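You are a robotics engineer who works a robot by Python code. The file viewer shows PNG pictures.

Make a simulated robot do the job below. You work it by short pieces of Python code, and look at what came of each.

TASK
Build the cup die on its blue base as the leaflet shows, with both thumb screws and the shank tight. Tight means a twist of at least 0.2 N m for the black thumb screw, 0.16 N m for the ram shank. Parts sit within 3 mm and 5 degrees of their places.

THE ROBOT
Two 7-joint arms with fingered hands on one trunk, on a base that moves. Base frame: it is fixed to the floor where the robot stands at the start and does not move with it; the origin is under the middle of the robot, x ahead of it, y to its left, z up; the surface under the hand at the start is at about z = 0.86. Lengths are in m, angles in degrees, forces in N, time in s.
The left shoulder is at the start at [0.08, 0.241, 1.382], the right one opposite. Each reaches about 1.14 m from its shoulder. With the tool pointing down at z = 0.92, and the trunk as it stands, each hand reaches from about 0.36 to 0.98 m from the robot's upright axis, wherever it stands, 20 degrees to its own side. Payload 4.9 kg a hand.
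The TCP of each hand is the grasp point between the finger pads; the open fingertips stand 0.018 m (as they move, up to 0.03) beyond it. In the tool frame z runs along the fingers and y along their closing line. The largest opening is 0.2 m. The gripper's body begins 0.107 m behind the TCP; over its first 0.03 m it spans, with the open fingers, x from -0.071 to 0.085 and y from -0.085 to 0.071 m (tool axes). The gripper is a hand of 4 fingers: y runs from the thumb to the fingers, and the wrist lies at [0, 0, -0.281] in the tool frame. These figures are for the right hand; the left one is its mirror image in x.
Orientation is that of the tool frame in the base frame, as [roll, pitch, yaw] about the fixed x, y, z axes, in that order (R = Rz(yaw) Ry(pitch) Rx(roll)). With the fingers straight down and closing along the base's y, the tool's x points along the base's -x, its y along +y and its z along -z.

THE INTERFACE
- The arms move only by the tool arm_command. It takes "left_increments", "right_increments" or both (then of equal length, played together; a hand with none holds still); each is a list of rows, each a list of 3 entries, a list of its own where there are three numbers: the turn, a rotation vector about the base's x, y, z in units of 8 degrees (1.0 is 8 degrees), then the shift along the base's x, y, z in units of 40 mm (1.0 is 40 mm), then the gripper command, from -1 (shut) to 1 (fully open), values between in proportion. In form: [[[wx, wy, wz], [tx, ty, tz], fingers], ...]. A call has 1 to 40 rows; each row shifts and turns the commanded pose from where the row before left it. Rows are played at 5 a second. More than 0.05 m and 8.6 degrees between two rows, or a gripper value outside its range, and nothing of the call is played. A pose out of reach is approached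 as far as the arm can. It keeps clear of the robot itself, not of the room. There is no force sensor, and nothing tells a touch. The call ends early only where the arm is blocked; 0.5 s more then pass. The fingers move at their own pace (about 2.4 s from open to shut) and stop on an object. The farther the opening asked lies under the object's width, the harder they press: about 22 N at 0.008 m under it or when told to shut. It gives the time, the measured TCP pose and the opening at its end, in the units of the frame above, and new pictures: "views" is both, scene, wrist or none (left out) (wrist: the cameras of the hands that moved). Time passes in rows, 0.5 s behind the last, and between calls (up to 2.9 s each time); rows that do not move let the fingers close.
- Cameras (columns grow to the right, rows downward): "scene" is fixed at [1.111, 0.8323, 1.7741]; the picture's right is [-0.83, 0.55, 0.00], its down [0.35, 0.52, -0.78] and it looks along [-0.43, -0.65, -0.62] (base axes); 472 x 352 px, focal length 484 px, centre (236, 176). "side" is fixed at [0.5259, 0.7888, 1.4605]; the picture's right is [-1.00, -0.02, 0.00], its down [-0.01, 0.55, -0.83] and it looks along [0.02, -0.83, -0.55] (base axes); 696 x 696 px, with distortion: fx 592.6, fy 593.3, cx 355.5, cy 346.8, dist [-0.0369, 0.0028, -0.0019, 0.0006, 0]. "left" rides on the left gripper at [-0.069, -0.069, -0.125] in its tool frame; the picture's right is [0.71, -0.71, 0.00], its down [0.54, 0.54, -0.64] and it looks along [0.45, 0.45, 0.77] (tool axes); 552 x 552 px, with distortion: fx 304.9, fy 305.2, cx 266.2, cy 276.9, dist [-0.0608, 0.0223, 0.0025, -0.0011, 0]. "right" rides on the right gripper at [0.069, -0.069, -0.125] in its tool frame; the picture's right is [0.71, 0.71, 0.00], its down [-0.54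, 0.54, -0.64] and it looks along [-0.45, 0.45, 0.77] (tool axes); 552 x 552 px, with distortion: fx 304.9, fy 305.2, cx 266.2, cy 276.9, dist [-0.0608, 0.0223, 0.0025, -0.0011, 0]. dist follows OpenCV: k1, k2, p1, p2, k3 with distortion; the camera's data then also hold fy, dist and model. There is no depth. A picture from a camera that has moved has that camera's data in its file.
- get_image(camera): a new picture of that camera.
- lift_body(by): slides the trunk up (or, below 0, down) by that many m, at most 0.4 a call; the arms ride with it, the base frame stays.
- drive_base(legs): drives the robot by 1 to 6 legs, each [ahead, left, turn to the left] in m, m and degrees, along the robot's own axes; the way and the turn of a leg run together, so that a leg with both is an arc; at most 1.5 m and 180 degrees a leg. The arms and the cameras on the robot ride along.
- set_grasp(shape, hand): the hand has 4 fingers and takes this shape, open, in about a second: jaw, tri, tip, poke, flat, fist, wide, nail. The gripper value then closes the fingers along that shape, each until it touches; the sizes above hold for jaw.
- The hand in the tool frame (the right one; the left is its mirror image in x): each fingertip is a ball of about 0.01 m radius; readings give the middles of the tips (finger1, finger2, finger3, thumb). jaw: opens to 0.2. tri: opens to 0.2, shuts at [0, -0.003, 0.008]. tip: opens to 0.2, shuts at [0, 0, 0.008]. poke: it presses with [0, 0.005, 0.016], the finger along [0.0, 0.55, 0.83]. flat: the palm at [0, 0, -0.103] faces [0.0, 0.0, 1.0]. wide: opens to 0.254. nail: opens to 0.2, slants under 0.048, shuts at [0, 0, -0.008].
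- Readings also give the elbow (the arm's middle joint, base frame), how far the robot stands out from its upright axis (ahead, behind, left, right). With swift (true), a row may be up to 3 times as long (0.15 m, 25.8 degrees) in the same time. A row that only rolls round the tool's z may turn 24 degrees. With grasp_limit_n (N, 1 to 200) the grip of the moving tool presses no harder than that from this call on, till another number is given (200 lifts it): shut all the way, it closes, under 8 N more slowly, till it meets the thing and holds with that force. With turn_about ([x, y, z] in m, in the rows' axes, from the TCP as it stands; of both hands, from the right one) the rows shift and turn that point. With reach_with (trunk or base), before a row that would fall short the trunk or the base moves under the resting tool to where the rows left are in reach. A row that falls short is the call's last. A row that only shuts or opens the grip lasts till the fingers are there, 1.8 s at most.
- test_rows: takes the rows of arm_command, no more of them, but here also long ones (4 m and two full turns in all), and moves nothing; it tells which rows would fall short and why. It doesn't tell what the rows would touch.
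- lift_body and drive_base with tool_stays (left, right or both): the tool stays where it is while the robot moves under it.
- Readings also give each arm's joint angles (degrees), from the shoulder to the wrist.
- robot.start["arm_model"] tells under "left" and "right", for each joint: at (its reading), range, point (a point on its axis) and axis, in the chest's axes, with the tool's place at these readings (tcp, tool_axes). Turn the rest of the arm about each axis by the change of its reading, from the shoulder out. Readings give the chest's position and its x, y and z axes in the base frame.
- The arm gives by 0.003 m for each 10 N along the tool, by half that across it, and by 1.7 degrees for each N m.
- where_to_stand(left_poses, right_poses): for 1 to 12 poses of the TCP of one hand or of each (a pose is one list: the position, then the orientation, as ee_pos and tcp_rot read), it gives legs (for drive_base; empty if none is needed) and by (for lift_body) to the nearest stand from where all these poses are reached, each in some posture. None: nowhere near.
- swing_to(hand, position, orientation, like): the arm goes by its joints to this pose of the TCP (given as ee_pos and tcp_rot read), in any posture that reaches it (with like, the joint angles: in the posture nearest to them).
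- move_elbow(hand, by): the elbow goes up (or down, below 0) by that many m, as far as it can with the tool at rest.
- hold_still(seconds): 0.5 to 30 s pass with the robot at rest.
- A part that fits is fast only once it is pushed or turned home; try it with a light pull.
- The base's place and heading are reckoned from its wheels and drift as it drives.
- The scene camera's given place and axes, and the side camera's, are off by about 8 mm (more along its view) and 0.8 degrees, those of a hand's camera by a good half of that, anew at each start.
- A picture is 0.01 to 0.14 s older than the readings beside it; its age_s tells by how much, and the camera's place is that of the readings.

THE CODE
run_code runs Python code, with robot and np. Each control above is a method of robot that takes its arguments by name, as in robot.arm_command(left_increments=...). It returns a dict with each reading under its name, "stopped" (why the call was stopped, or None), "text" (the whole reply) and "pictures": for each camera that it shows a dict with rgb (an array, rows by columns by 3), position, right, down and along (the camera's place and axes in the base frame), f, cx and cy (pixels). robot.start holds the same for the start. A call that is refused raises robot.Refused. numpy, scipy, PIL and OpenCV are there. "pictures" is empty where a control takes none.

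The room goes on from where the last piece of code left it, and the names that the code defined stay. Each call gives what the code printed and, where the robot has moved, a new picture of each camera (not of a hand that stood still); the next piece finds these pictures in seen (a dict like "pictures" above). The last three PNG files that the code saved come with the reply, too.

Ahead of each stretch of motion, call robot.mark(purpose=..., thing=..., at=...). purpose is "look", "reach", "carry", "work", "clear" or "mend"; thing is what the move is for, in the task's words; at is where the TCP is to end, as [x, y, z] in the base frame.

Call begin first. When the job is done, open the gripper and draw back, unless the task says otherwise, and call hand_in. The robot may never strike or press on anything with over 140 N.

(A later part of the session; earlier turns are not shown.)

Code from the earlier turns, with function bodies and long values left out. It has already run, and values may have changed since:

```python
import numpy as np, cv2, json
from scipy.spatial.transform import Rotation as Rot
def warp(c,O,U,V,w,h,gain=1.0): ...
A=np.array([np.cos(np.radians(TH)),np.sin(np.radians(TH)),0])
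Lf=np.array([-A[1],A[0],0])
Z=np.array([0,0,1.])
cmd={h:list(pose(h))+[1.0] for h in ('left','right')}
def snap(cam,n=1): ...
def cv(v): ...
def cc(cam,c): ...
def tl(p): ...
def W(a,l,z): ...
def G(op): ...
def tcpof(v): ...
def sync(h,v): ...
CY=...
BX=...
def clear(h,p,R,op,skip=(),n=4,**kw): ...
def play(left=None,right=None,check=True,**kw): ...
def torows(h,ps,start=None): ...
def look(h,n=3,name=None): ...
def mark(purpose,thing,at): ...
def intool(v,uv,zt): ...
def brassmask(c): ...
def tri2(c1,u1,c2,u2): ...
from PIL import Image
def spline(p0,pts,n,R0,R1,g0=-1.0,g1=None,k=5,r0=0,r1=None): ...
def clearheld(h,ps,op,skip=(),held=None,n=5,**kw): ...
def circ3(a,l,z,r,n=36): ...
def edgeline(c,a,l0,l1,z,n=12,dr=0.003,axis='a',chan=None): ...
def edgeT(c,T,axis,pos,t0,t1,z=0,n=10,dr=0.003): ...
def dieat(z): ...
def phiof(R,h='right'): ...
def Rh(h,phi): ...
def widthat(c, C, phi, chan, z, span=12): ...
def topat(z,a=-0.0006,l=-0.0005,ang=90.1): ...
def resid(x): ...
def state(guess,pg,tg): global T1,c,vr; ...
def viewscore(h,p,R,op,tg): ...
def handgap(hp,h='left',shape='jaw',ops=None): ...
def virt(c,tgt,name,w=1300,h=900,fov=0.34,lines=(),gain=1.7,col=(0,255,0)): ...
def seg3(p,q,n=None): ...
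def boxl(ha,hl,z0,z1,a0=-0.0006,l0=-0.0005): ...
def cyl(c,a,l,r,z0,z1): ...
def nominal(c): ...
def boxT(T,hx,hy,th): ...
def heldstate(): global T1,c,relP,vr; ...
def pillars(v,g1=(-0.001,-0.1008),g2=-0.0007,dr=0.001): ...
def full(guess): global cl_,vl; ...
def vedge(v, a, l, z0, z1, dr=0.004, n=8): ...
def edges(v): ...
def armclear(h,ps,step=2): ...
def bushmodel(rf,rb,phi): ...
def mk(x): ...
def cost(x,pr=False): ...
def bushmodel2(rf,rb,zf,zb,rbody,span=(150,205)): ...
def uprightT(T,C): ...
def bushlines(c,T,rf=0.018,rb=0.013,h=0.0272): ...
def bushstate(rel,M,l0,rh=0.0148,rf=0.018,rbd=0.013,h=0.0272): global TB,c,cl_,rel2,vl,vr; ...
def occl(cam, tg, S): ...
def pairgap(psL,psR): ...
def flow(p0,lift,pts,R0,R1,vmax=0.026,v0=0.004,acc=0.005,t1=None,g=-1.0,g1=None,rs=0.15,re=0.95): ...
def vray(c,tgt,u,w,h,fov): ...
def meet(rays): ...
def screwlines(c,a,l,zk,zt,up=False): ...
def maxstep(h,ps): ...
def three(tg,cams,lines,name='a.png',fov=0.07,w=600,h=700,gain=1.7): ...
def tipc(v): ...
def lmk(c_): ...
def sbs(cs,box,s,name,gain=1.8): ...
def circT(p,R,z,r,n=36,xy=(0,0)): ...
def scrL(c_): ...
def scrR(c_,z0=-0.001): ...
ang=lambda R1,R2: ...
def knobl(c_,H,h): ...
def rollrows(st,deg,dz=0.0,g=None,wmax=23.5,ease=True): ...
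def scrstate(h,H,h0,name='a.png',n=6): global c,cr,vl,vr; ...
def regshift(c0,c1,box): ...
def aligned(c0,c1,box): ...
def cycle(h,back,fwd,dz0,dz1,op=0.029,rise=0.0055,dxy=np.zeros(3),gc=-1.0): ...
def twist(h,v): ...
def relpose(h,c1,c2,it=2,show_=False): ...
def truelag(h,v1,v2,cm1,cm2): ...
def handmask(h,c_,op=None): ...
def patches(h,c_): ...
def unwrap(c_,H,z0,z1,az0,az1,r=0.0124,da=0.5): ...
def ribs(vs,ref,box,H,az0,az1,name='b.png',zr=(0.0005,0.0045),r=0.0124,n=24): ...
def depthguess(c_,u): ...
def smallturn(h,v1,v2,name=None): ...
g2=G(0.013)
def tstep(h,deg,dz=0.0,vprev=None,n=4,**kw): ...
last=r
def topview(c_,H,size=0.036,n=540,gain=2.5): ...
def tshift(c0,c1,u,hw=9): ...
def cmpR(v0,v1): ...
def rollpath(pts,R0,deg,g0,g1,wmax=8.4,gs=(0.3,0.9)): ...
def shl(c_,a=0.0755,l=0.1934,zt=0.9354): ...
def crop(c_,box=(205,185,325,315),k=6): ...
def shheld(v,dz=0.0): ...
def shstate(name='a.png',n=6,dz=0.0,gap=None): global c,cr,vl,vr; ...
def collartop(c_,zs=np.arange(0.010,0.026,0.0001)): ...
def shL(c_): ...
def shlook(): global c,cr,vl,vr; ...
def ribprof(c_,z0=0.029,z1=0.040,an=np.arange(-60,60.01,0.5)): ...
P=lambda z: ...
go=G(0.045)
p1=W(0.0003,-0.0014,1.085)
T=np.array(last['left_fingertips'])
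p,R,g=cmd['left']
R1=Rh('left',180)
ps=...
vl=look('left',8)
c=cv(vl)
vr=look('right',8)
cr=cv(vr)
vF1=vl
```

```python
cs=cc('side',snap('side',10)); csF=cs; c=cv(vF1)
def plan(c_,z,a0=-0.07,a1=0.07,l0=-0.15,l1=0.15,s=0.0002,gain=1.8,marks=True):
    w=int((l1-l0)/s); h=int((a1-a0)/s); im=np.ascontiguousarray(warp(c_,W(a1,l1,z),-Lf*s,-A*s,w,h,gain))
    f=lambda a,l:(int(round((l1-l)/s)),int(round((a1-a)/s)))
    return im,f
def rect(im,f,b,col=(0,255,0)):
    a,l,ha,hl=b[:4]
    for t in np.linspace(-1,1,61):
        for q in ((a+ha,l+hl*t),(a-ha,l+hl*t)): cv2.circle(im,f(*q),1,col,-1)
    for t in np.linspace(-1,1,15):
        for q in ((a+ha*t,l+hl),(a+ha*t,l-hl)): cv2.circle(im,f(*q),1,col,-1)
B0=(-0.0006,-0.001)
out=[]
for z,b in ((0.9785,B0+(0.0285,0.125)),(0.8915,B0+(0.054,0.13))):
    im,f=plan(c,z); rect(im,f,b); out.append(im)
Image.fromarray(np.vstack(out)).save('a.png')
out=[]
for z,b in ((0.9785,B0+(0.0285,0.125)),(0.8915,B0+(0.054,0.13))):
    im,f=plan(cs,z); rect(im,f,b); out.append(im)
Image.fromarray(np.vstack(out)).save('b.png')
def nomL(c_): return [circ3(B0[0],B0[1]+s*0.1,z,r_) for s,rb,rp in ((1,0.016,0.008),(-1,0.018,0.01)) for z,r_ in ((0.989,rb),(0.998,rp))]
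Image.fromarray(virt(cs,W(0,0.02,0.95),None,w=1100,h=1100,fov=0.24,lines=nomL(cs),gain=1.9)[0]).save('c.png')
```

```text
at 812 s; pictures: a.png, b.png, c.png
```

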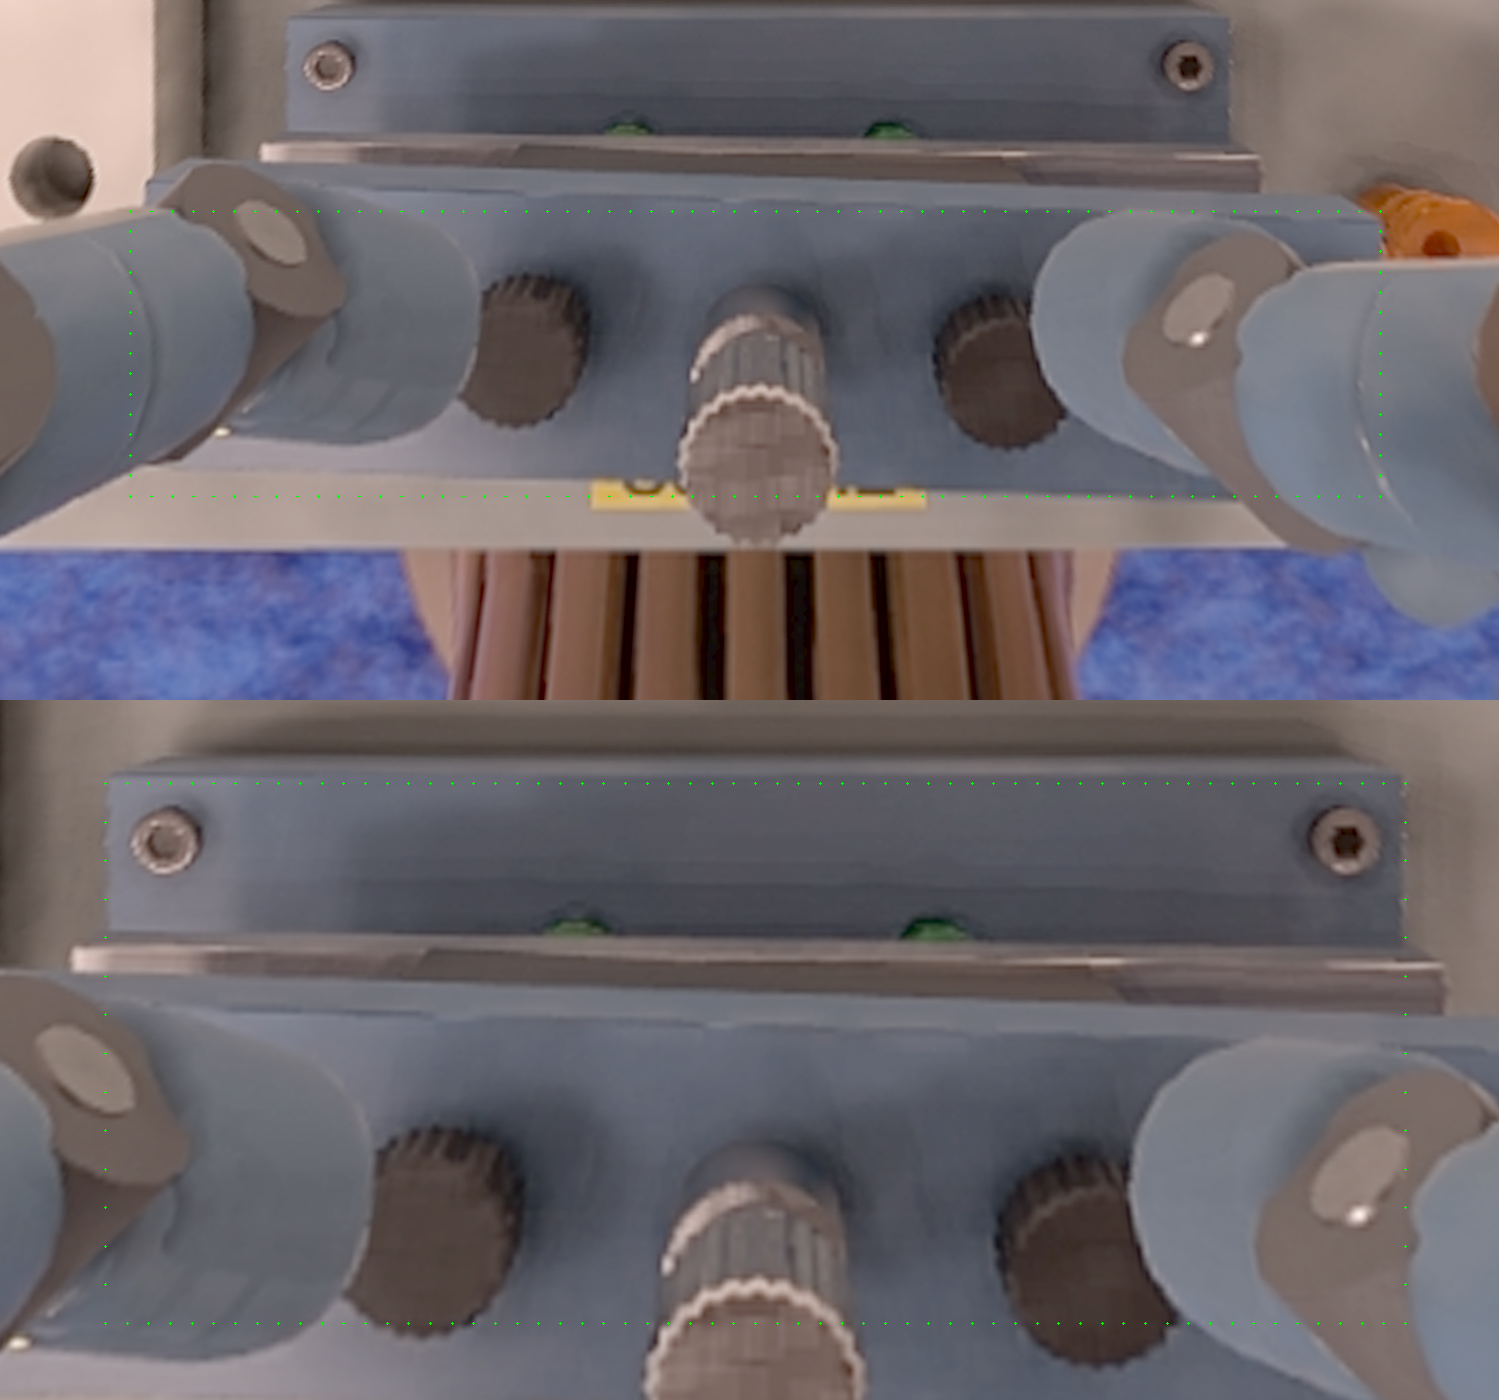

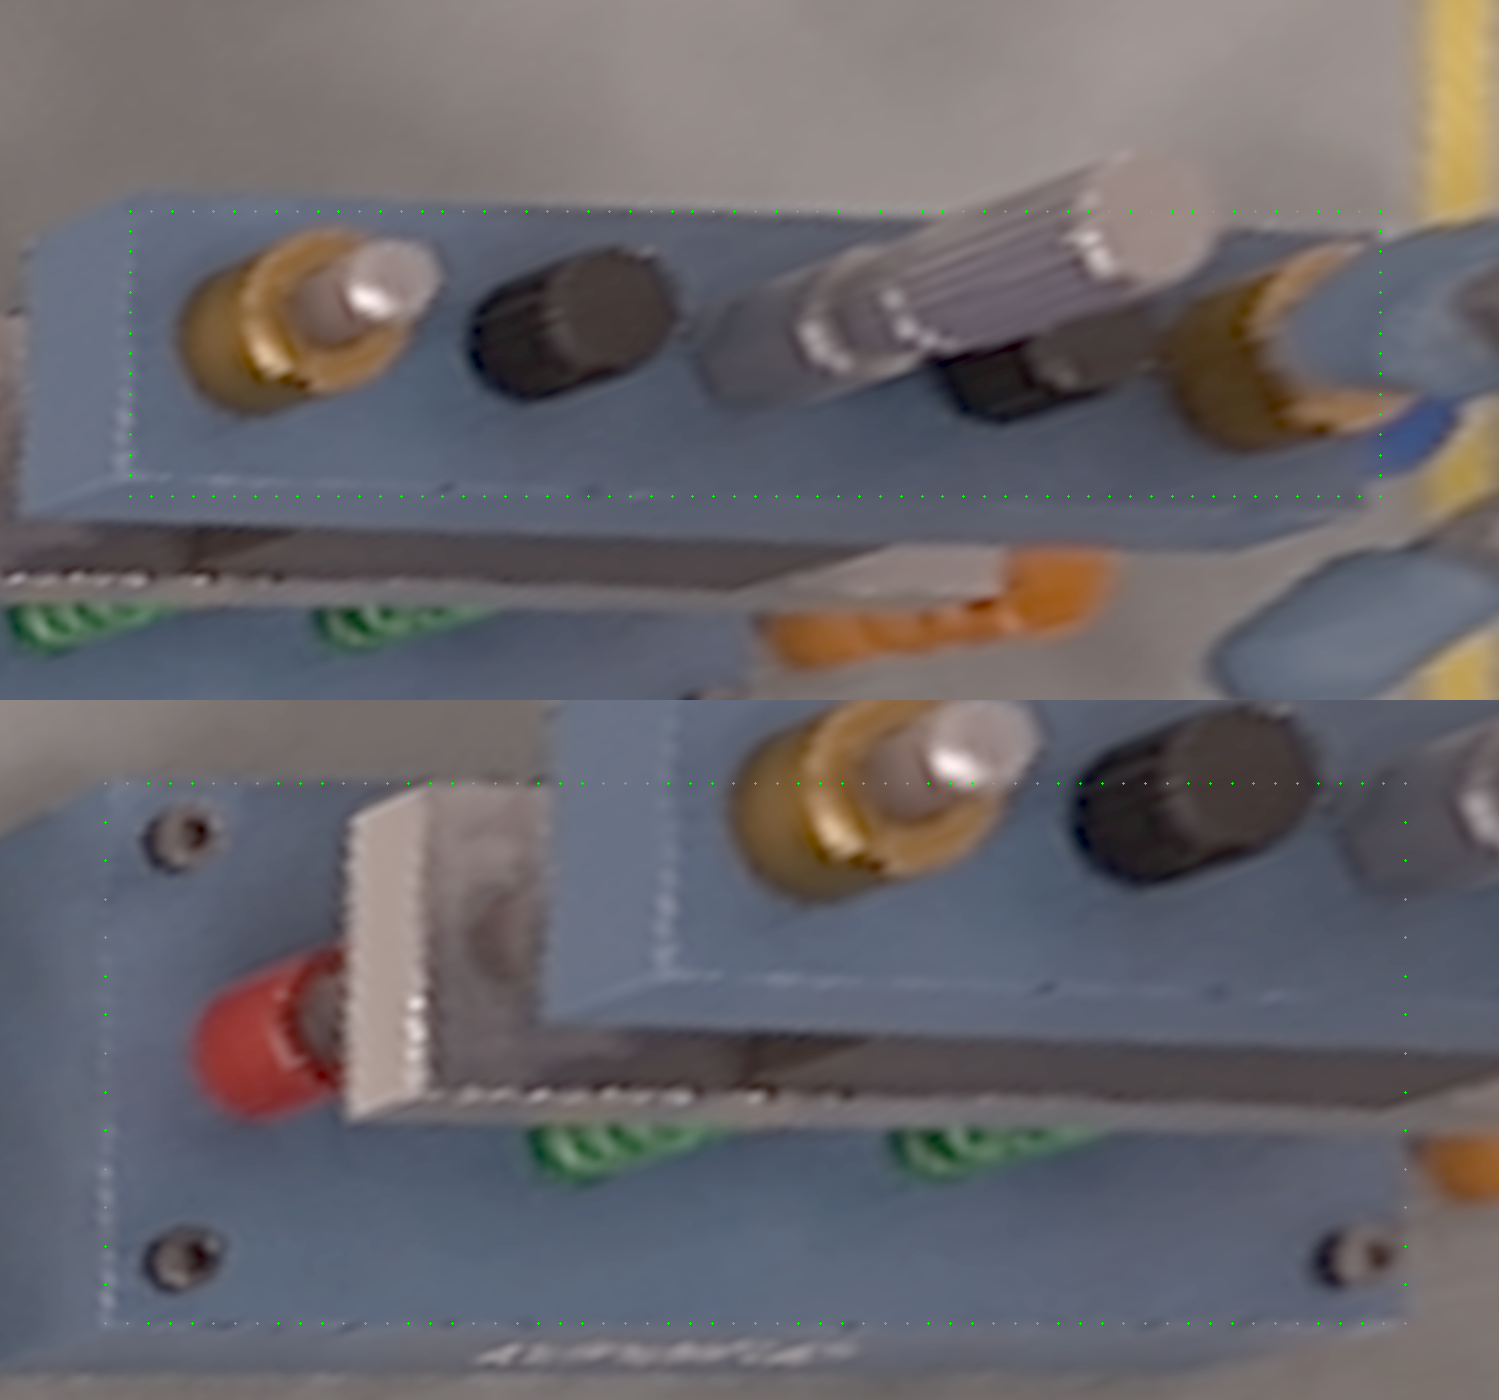

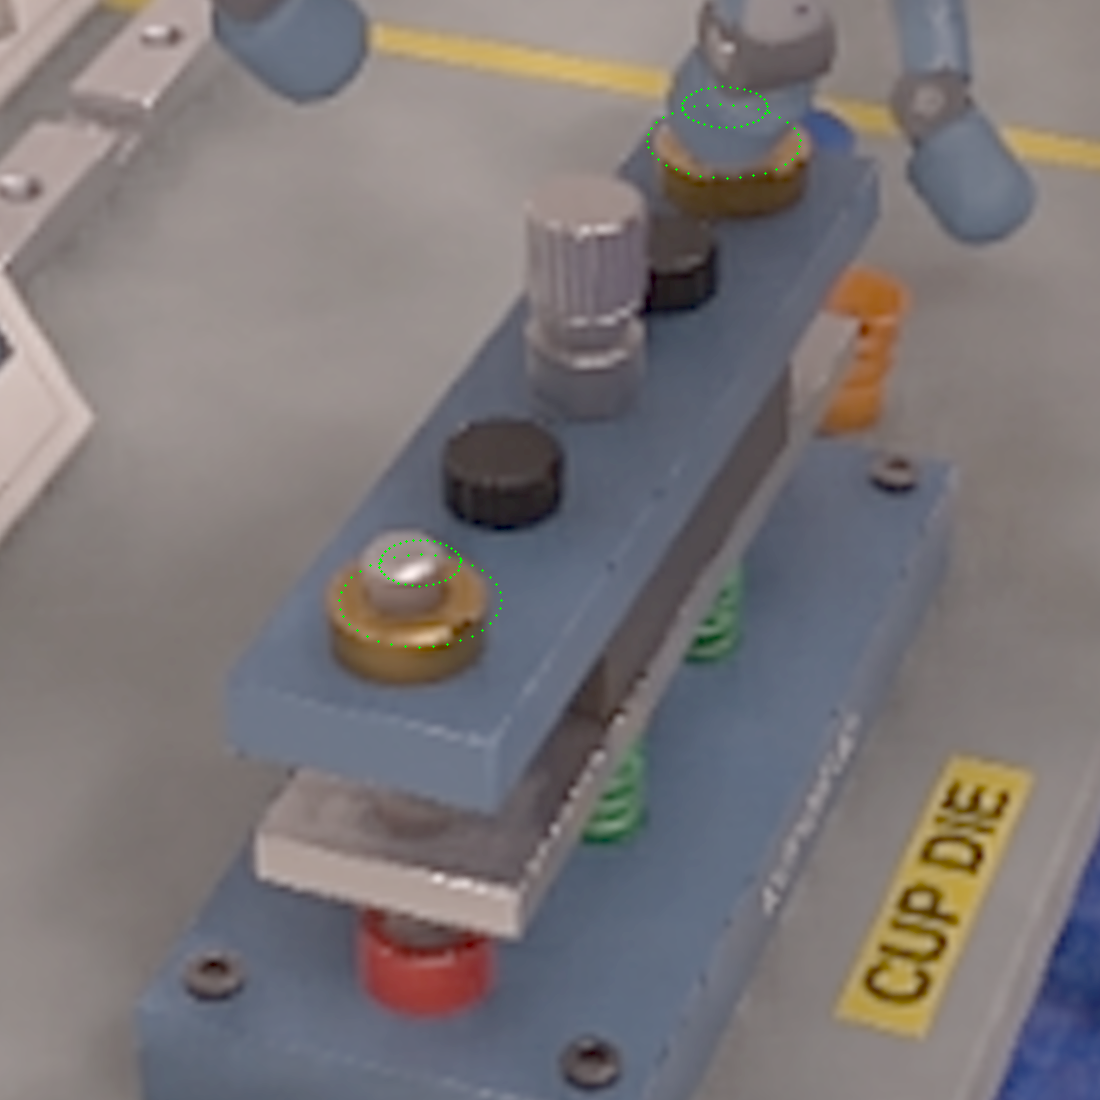

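```python
BX['topp']=(0.0,-0.0015,0.0285,0.125,-1.5,0.9587,0.9788)
sync('left',vF1); p,R,g=cmd['left']; R1=Rh('left',180); go=G(0.112)
p1=W(0.002,0.064,0.9775)
ps=flow(p,0,[W(0.001,0.04,1.075),W(0.002,0.063,1.03),W(0.002,0.064,1.0),p1],R,R1,vmax=0.022,v0=0.006,acc=0.006,g=g,g1=go,rs=0.0,re=0.5)
print(len(ps),maxstep('left',ps),clearheld('left',ps,0.112),handgap(ps))
print(clear('left',p1,R1,0.112),clear('left',p1-A*0.01,R1,0.112,skip=('topp','die')))
print(robot.test_rows(left_increments=torows('left',ps))['text'])
def track(c0,c1,a,l,z,hw=0.016,s=0.0003):
    n=int(2*hw/s); m=n+40
    g0=cv2.cvtColor(np.ascontiguousarray(warp(c0,W(a+hw,l+hw,z),-Lf*s,-A*s,n,n,1.5)),cv2.COLOR_RGB2GRAY).astype(np.float32)
    g1=cv2.cvtColor(np.ascontiguousarray(warp(c1,W(a+hw+20*s,l+hw+20*s,z),-Lf*s,-A*s,m,m,1.5)),cv2.COLOR_RGB2GRAY).astype(np.float32)
    r=cv2.matchTemplate(g1,g0,cv2.TM_CCOEFF_NORMED); j,i=np.unravel_index(r.argmax(),r.shape)
    if min(i,j)<1 or max(i,j)>39: return None
    sx=(r[j,i+1]-r[j,i-1])/(2*(2*r[j,i]-r[j,i+1]-r[j,i-1])); sy=(r[j+1,i]-r[j-1,i])/(2*(2*r[j,i]-r[j+1,i]-r[j-1,i]))
    return round(float(-(j-20+sy)*s*1000),2),round(float(-(i-20+sx)*s*1000),2),round(float(r.max()),2)
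TR={'bushL':(0.0025,0.099,0.989),'knobL':(0.0015,0.045,0.988),'cornerFL':(-0.024,0.124,0.972),'shank':(0.0,-0.0015,1.02),'bushR':(-0.004,-0.095,0.982),'stripL':(-0.02,0.119,0.93),'basescrew':(-0.042,0.118,0.893)}
def stackshift(c1): print({k:track(csF,c1,*v) for k,v in TR.items()})
stackshift(cc('side',snap('side',6)))
```

```text
10 (np.float64(20.1), np.float64(0.1)) [(6.1, 'topp'), (8.9, 'die'), (17.6, 'B2s'), (25.2, 'shank'), (26.1, 'pL')] 76.4
[(6.1, 'topp'), (8.9, 'die'), (19.0, 'B2s'), (26.1, 'pL')] [(17.2, 'B2s'), (20.4, 'shank'), (23.2, 'pL'), (24.8, 'kL')]
every row is in reach
left fingertips at the last pose, as now bent (base frame): [[0.533, 0.107, 0.969], [0.456, 0.142, 0.969], [0.421, 0.066, 0.969], [0.497, 0.03, 0.969]]
{'bushL': (0.0, -0.0, 1.0), 'knobL': (0.0, 0.01, 1.0), 'cornerFL': (-0.0, -0.0, 1.0), 'shank': (-0.01, -0.0, 1.0), 'bushR': (-0.0, -0.02, 1.0), 'stripL': (0.0, -0.0, 1.0), 'basescrew': (-0.0, 0.01, 1.0)}
at 812 s; pictures: scene, side
```

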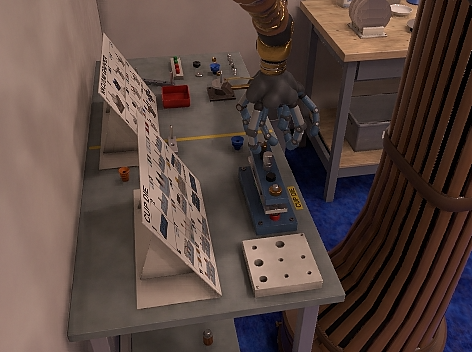

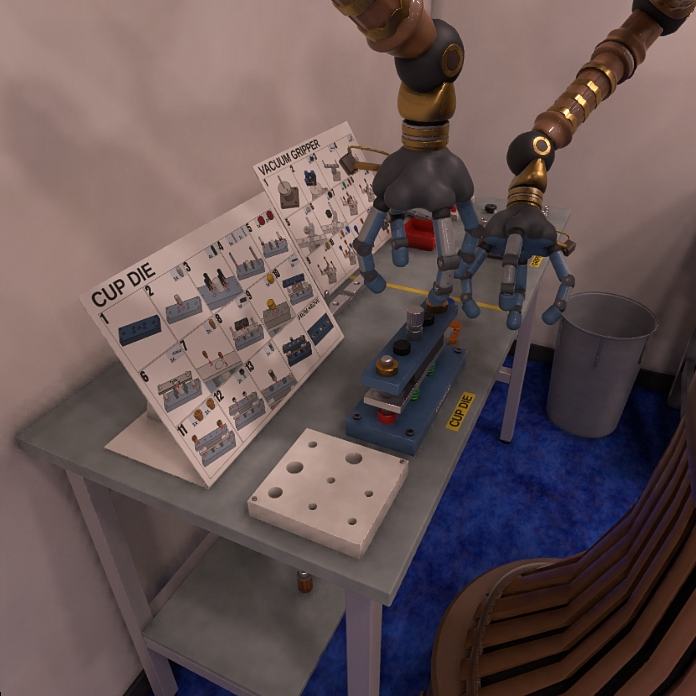

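```python
R1=Rh('left',188); go=G(0.135); p1=W(0.002,0.049,0.9775)
ps=flow(p,0,[W(0.001,0.032,1.072),W(0.002,0.048,1.03),W(0.002,0.049,1.0),p1],R,R1,vmax=0.022,v0=0.006,acc=0.006,g=g,g1=go,rs=0.0,re=0.5)
print(len(ps),maxstep('left',ps),clearheld('left',ps,0.135),handgap(ps),clear('left',p1-A*0.012,R1,0.135,skip=('topp','die')))
assert clearheld('left',ps,0.135)[0][0]>4
mark('mend','top plate',p1)
r=play(left=ps+[ps[-1]])
def tipsW(v): p_,R_=tcpof(v); return np.round([tl(p_+R_@np.array(t))*1000 for t in last['left_fingertips']],1)
vl=look('left',6); c=cv(vl); print(tipsW(vl),last['left_fingertips']); cs=cc('side',snap('side',6)); stackshift(cs); vM0=vl
out=[]
for z,b in ((0.9785,B0+(0.0285,0.125)),(0.8915,B0+(0.054,0.13))):
    im,f=plan(c,z); rect(im,f,b); out.append(im)
Image.fromarray(np.vstack(out)).save('a.png')
```

```text
9 (np.float64(21.2), np.float64(2.9)) [(5.3, 'topp'), (8.8, 'die'), (23.2, 'shank'), (25.4, 'B2s'), (28.6, 'strip')] 75.7 [(14.9, 'B2s'), (21.3, 'pL'), (26.4, 'strip'), (29.8, 'shank')]
t 814.4 stopped None
left pos [0.4686 0.0728 0.9762] err mm [-0.4  1.6 -1.3] rot err [-0.1 -0.  -0.1] open 0.1343 q [15.8, 90.7, -134.3, 125.5, 60.7, -54.9, -101.1]
L397 err mm [-0.7  0.7 -1.1] rot [-0.07 -0.09 -0.09]
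[[ 47.2 111.3 968.9]
 [-60.   96.  968.2]
 [-44.6 -11.5 968.8]
 [ 62.9   3.4 967.8]] [[-0.0768, 0.0006, 0.0076], [0.0001, 0.0769, 0.0081], [0.0765, -0.0003, 0.0076], [-0.0002, -0.077, 0.0088]]
{'bushL': (-0.07, 0.09, 0.98), 'knobL': (0.1, 0.02, 0.99), 'cornerFL': (-0.03, 0.21, 0.99), 'shank': None, 'bushR': None, 'stripL': (0.0, 0.02, 1.0), 'basescrew': (-0.02, 0.0, 1.0)}
at 814 s; pictures: scene, left, side, a.png
```

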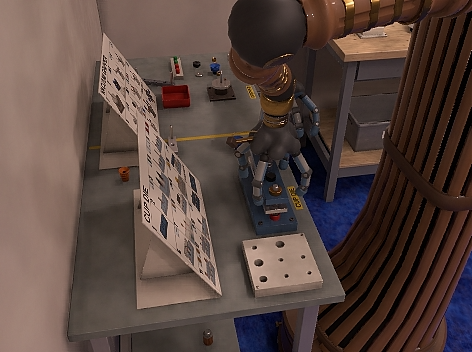

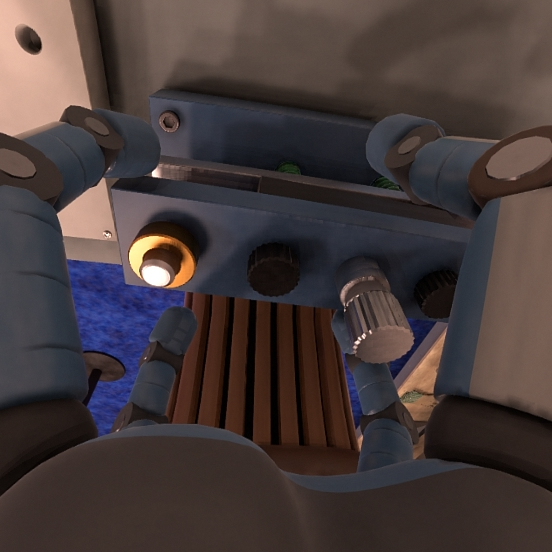

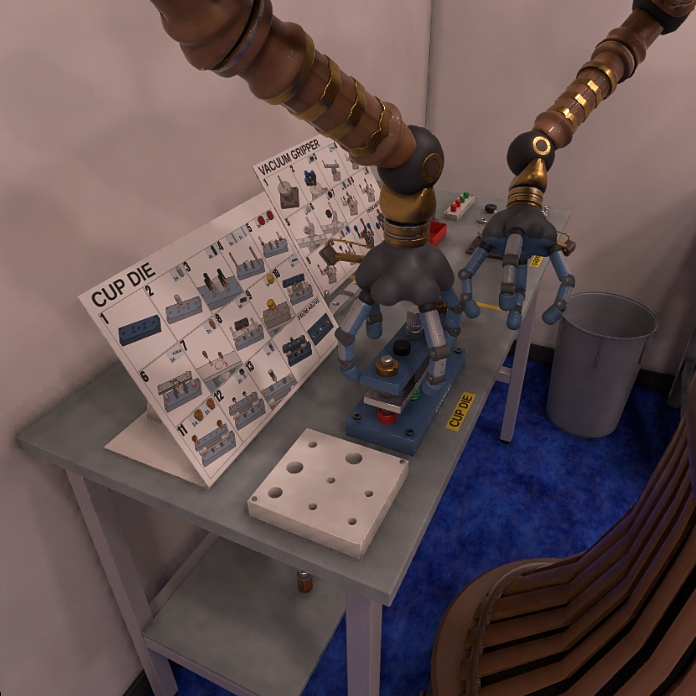

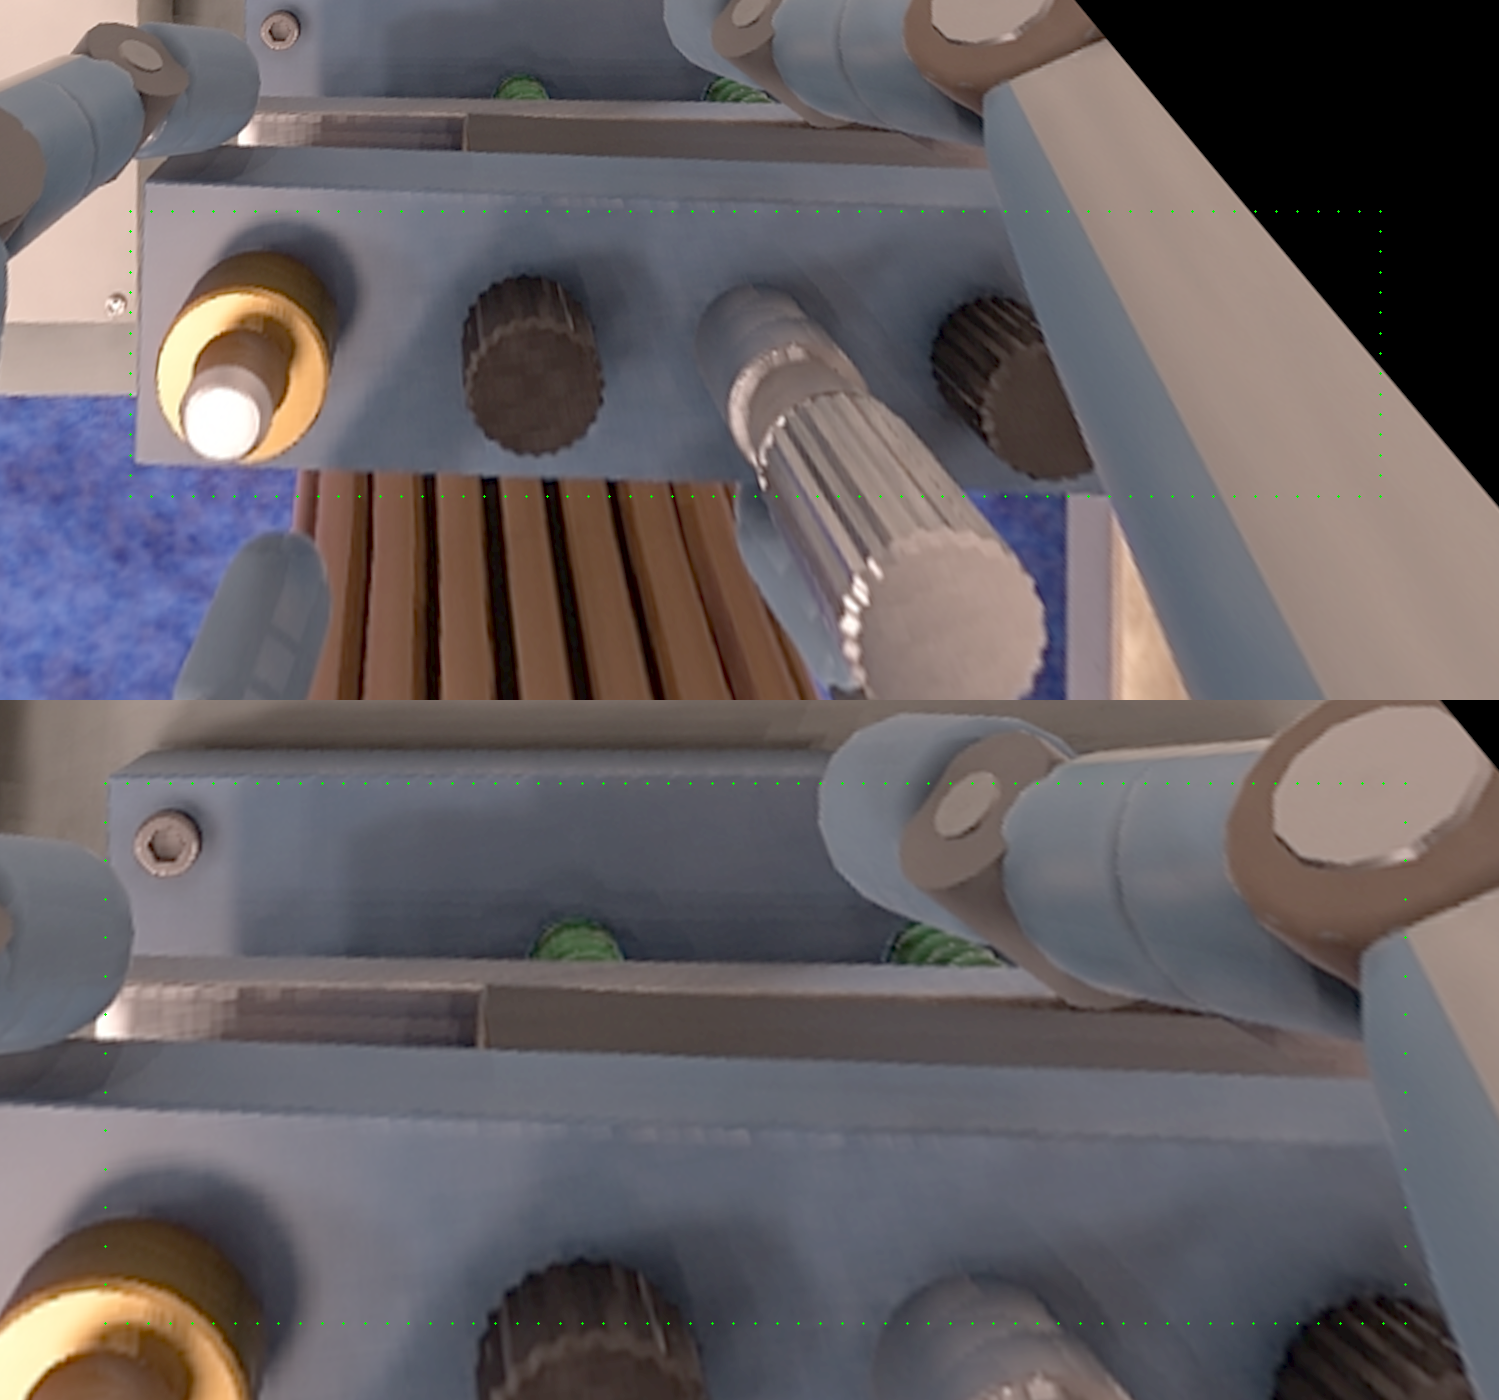

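```python
def push(d):
    global vl,c,cs
    p,R,g=cmd['left']; n=max(2,int(np.ceil(abs(d)/0.002)))
    ps=[(p-A*d*(i+1)/n,R,g) for i in range(n)]
    mark('mend','top plate',ps[-1][0])
    r=play(left=ps+[ps[-1]])
    vl=look('left',6); c=cv(vl); print(tipsW(vl)[0],last['left_fingertips']); cs=cc('side',snap('side',6)); stackshift(cs)
    out=[]
    for z,b in ((0.9785,B0+(0.0285,0.125)),(0.8915,B0+(0.054,0.13))):
        im,f=plan(c,z); rect(im,f,b); out.append(im)
    Image.fromarray(np.vstack([out[0],out[1][:300]])).save('a.png')
push(0.0075)
```

```text
t 815.5 stopped None
left pos [0.4639 0.0747 0.9765] err mm [ 1.7  0.4 -1. ] rot err [-0.  -0.1 -0.1] open 0.1349 q [15.8, 90.3, -134.4, 126.2, 59.9, -55.5, -100.1]
L398 err mm [ 1.2  0.7 -0.7] rot [-0.08 -0.15 -0.09]
[ 41.6 111.3 969.3] [[-0.0768, 0.0006, 0.0076], [0.0001, 0.0769, 0.0081], [0.0765, -0.0003, 0.0076], [-0.0002, -0.077, 0.0088]]
{'bushL': (-0.4, -0.03, 0.97), 'knobL': (-0.08, -0.08, 0.98), 'cornerFL': (-0.15, 0.22, 0.99), 'shank': (1.34, -2.26, 0.91), 'bushR': None, 'stripL': (-0.13, -0.21, 0.98), 'basescrew': (-0.07, -0.21, 0.96)}
at 816 s; pictures: scene, left, side, a.png
```

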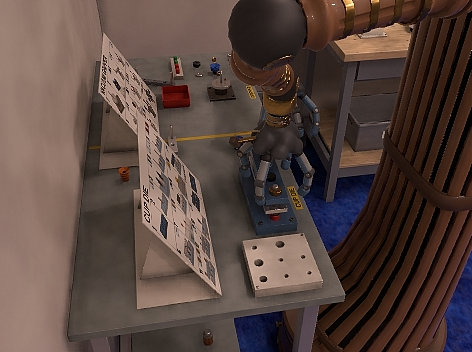

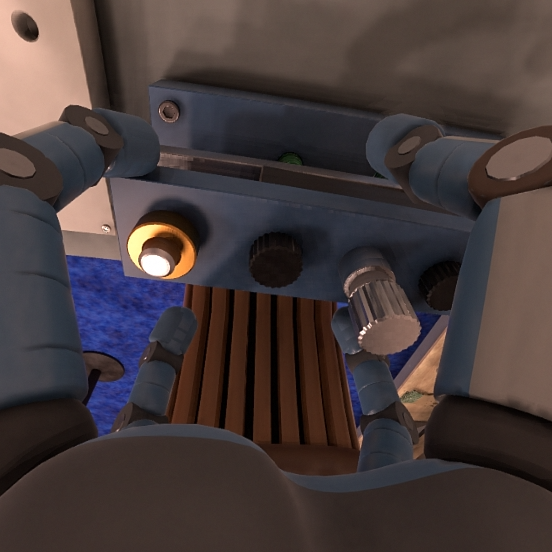

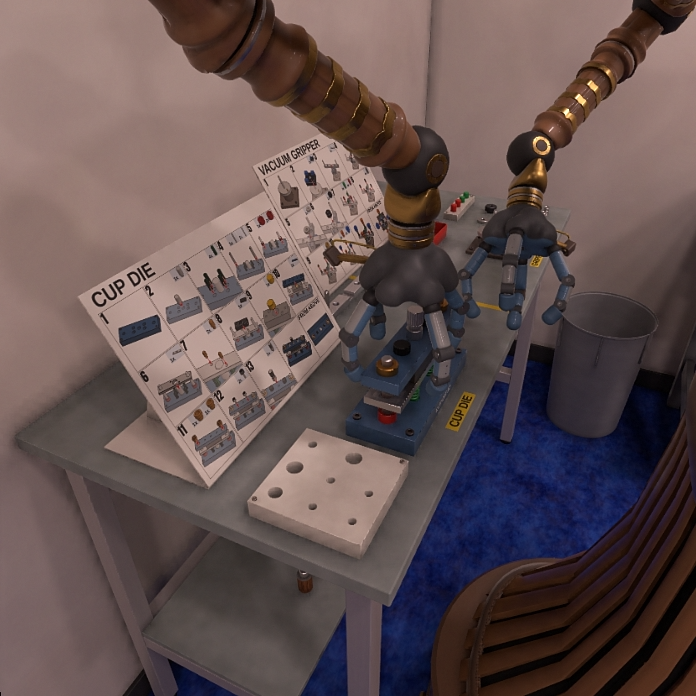

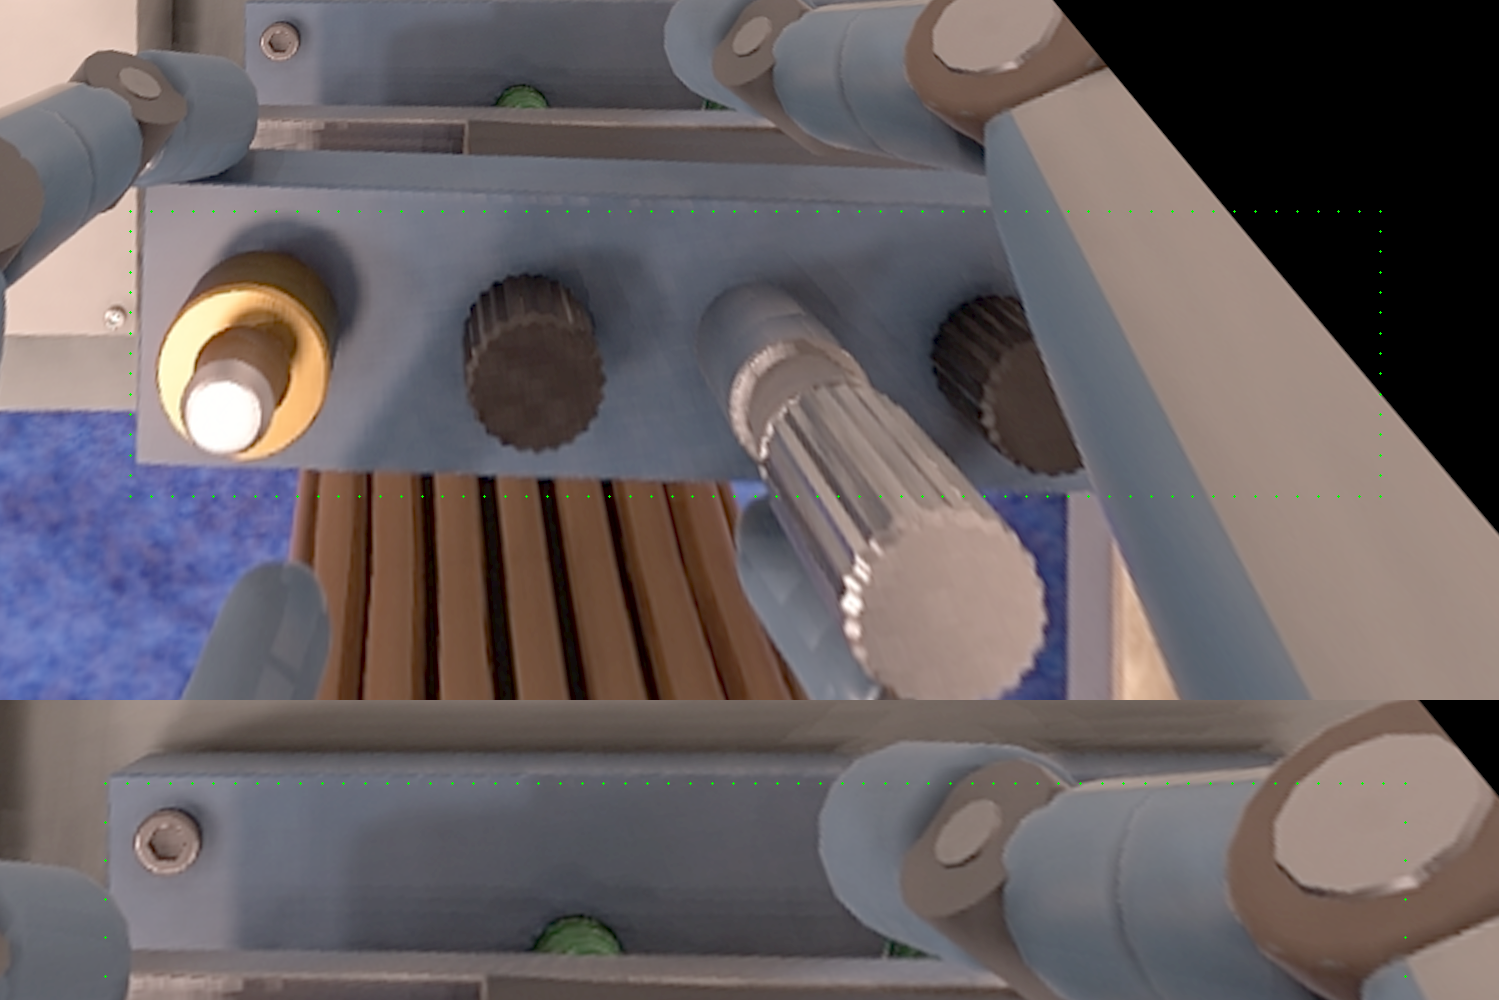

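```python
push(0.0045)
```

```text
t 816.4 stopped None
left pos [0.4576 0.0777 0.9765] err mm [-0.5  1.6 -1. ] rot err [-0.  -0.1 -0.2] open 0.1351 q [15.8, 90.2, -134.4, 126.9, 59.2, -55.9, -99.4]
L399 err mm [-0.7  1.  -0.4] rot [-0.07 -0.1  -0.15]
[ 36.6 111.3 969.5] [[-0.0775, -0.0007, 0.0076], [0.0001, 0.0769, 0.0081], [0.0765, -0.0003, 0.0076], [-0.0002, -0.077, 0.0088]]
{'bushL': (-1.47, -0.07, 0.94), 'knobL': (-0.37, 0.19, 0.97), 'cornerFL': (-0.86, 0.11, 0.99), 'shank': (-0.22, -0.11, 0.95), 'bushR': None, 'stripL': (-0.35, -0.27, 0.97), 'basescrew': (-0.08, -0.21, 0.96)}
at 816 s; pictures: scene, left, side, a.png
```

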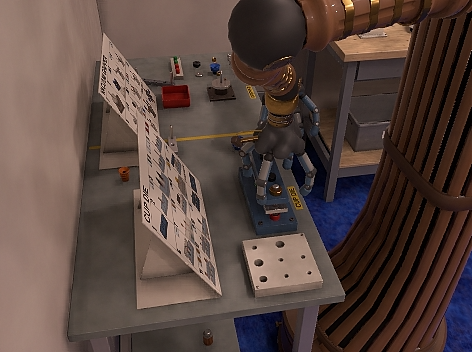

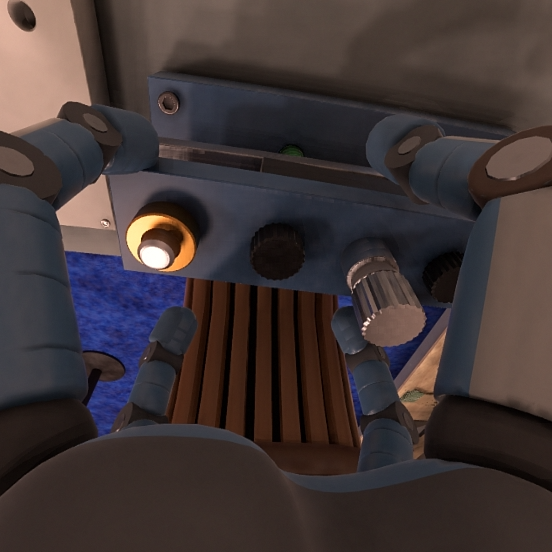

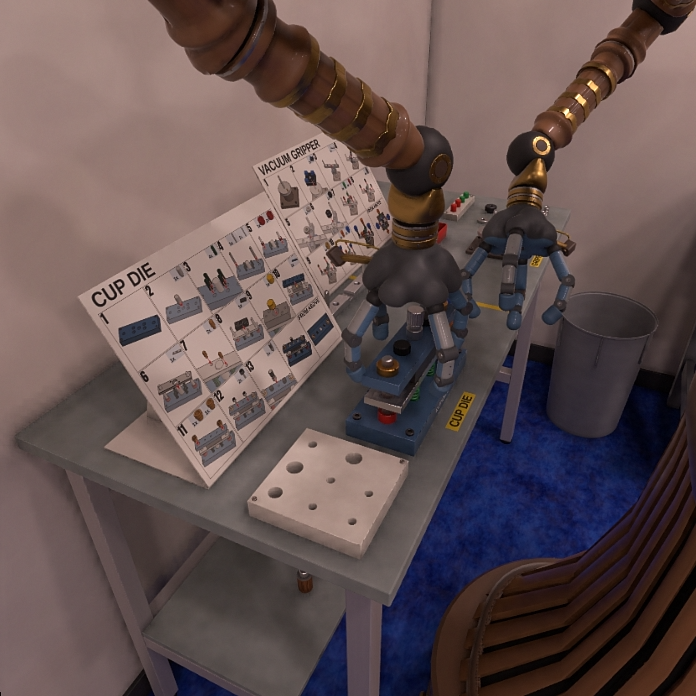

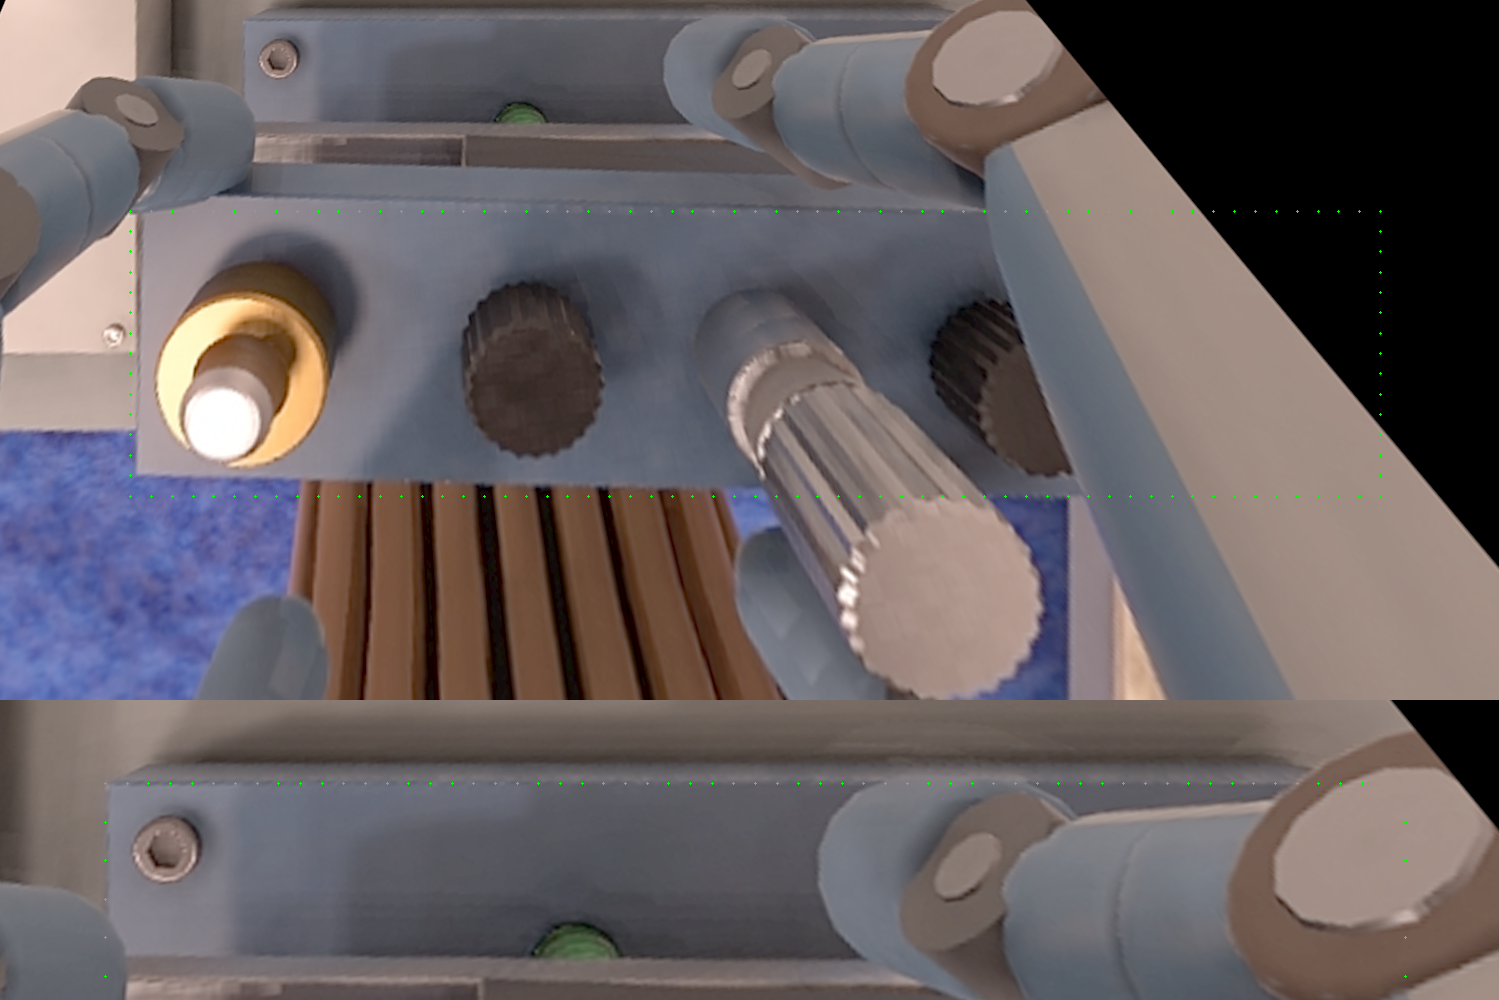

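```python
push(0.0035)
```

```text
t 817.4 stopped None
left pos [0.4554 0.078  0.9774] err mm [ 0.5  0.4 -0.1] rot err [ 0.  -0.1 -0.3] open 0.1353 q [15.7, 90.0, -134.5, 127.2, 58.9, -56.2, -98.9]
L400 err mm [ 0.5  0.5 -0. ] rot [-0.01 -0.11 -0.27]
[ 34.5 110.8 970. ] [[-0.0775, -0.0007, 0.0076], [0.0001, 0.0769, 0.0081], [0.0765, -0.0003, 0.0076], [-0.0002, -0.077, 0.0088]]
{'bushL': (-4.36, 0.53, 0.91), 'knobL': (-1.8, 0.41, 0.95), 'cornerFL': (-3.47, 0.27, 0.96), 'shank': (-0.38, 0.72, 0.93), 'bushR': None, 'stripL': (-1.7, -0.49, 0.96), 'basescrew': (-0.09, -0.2, 0.96)}
at 817 s; pictures: scene, left, side, a.png
```

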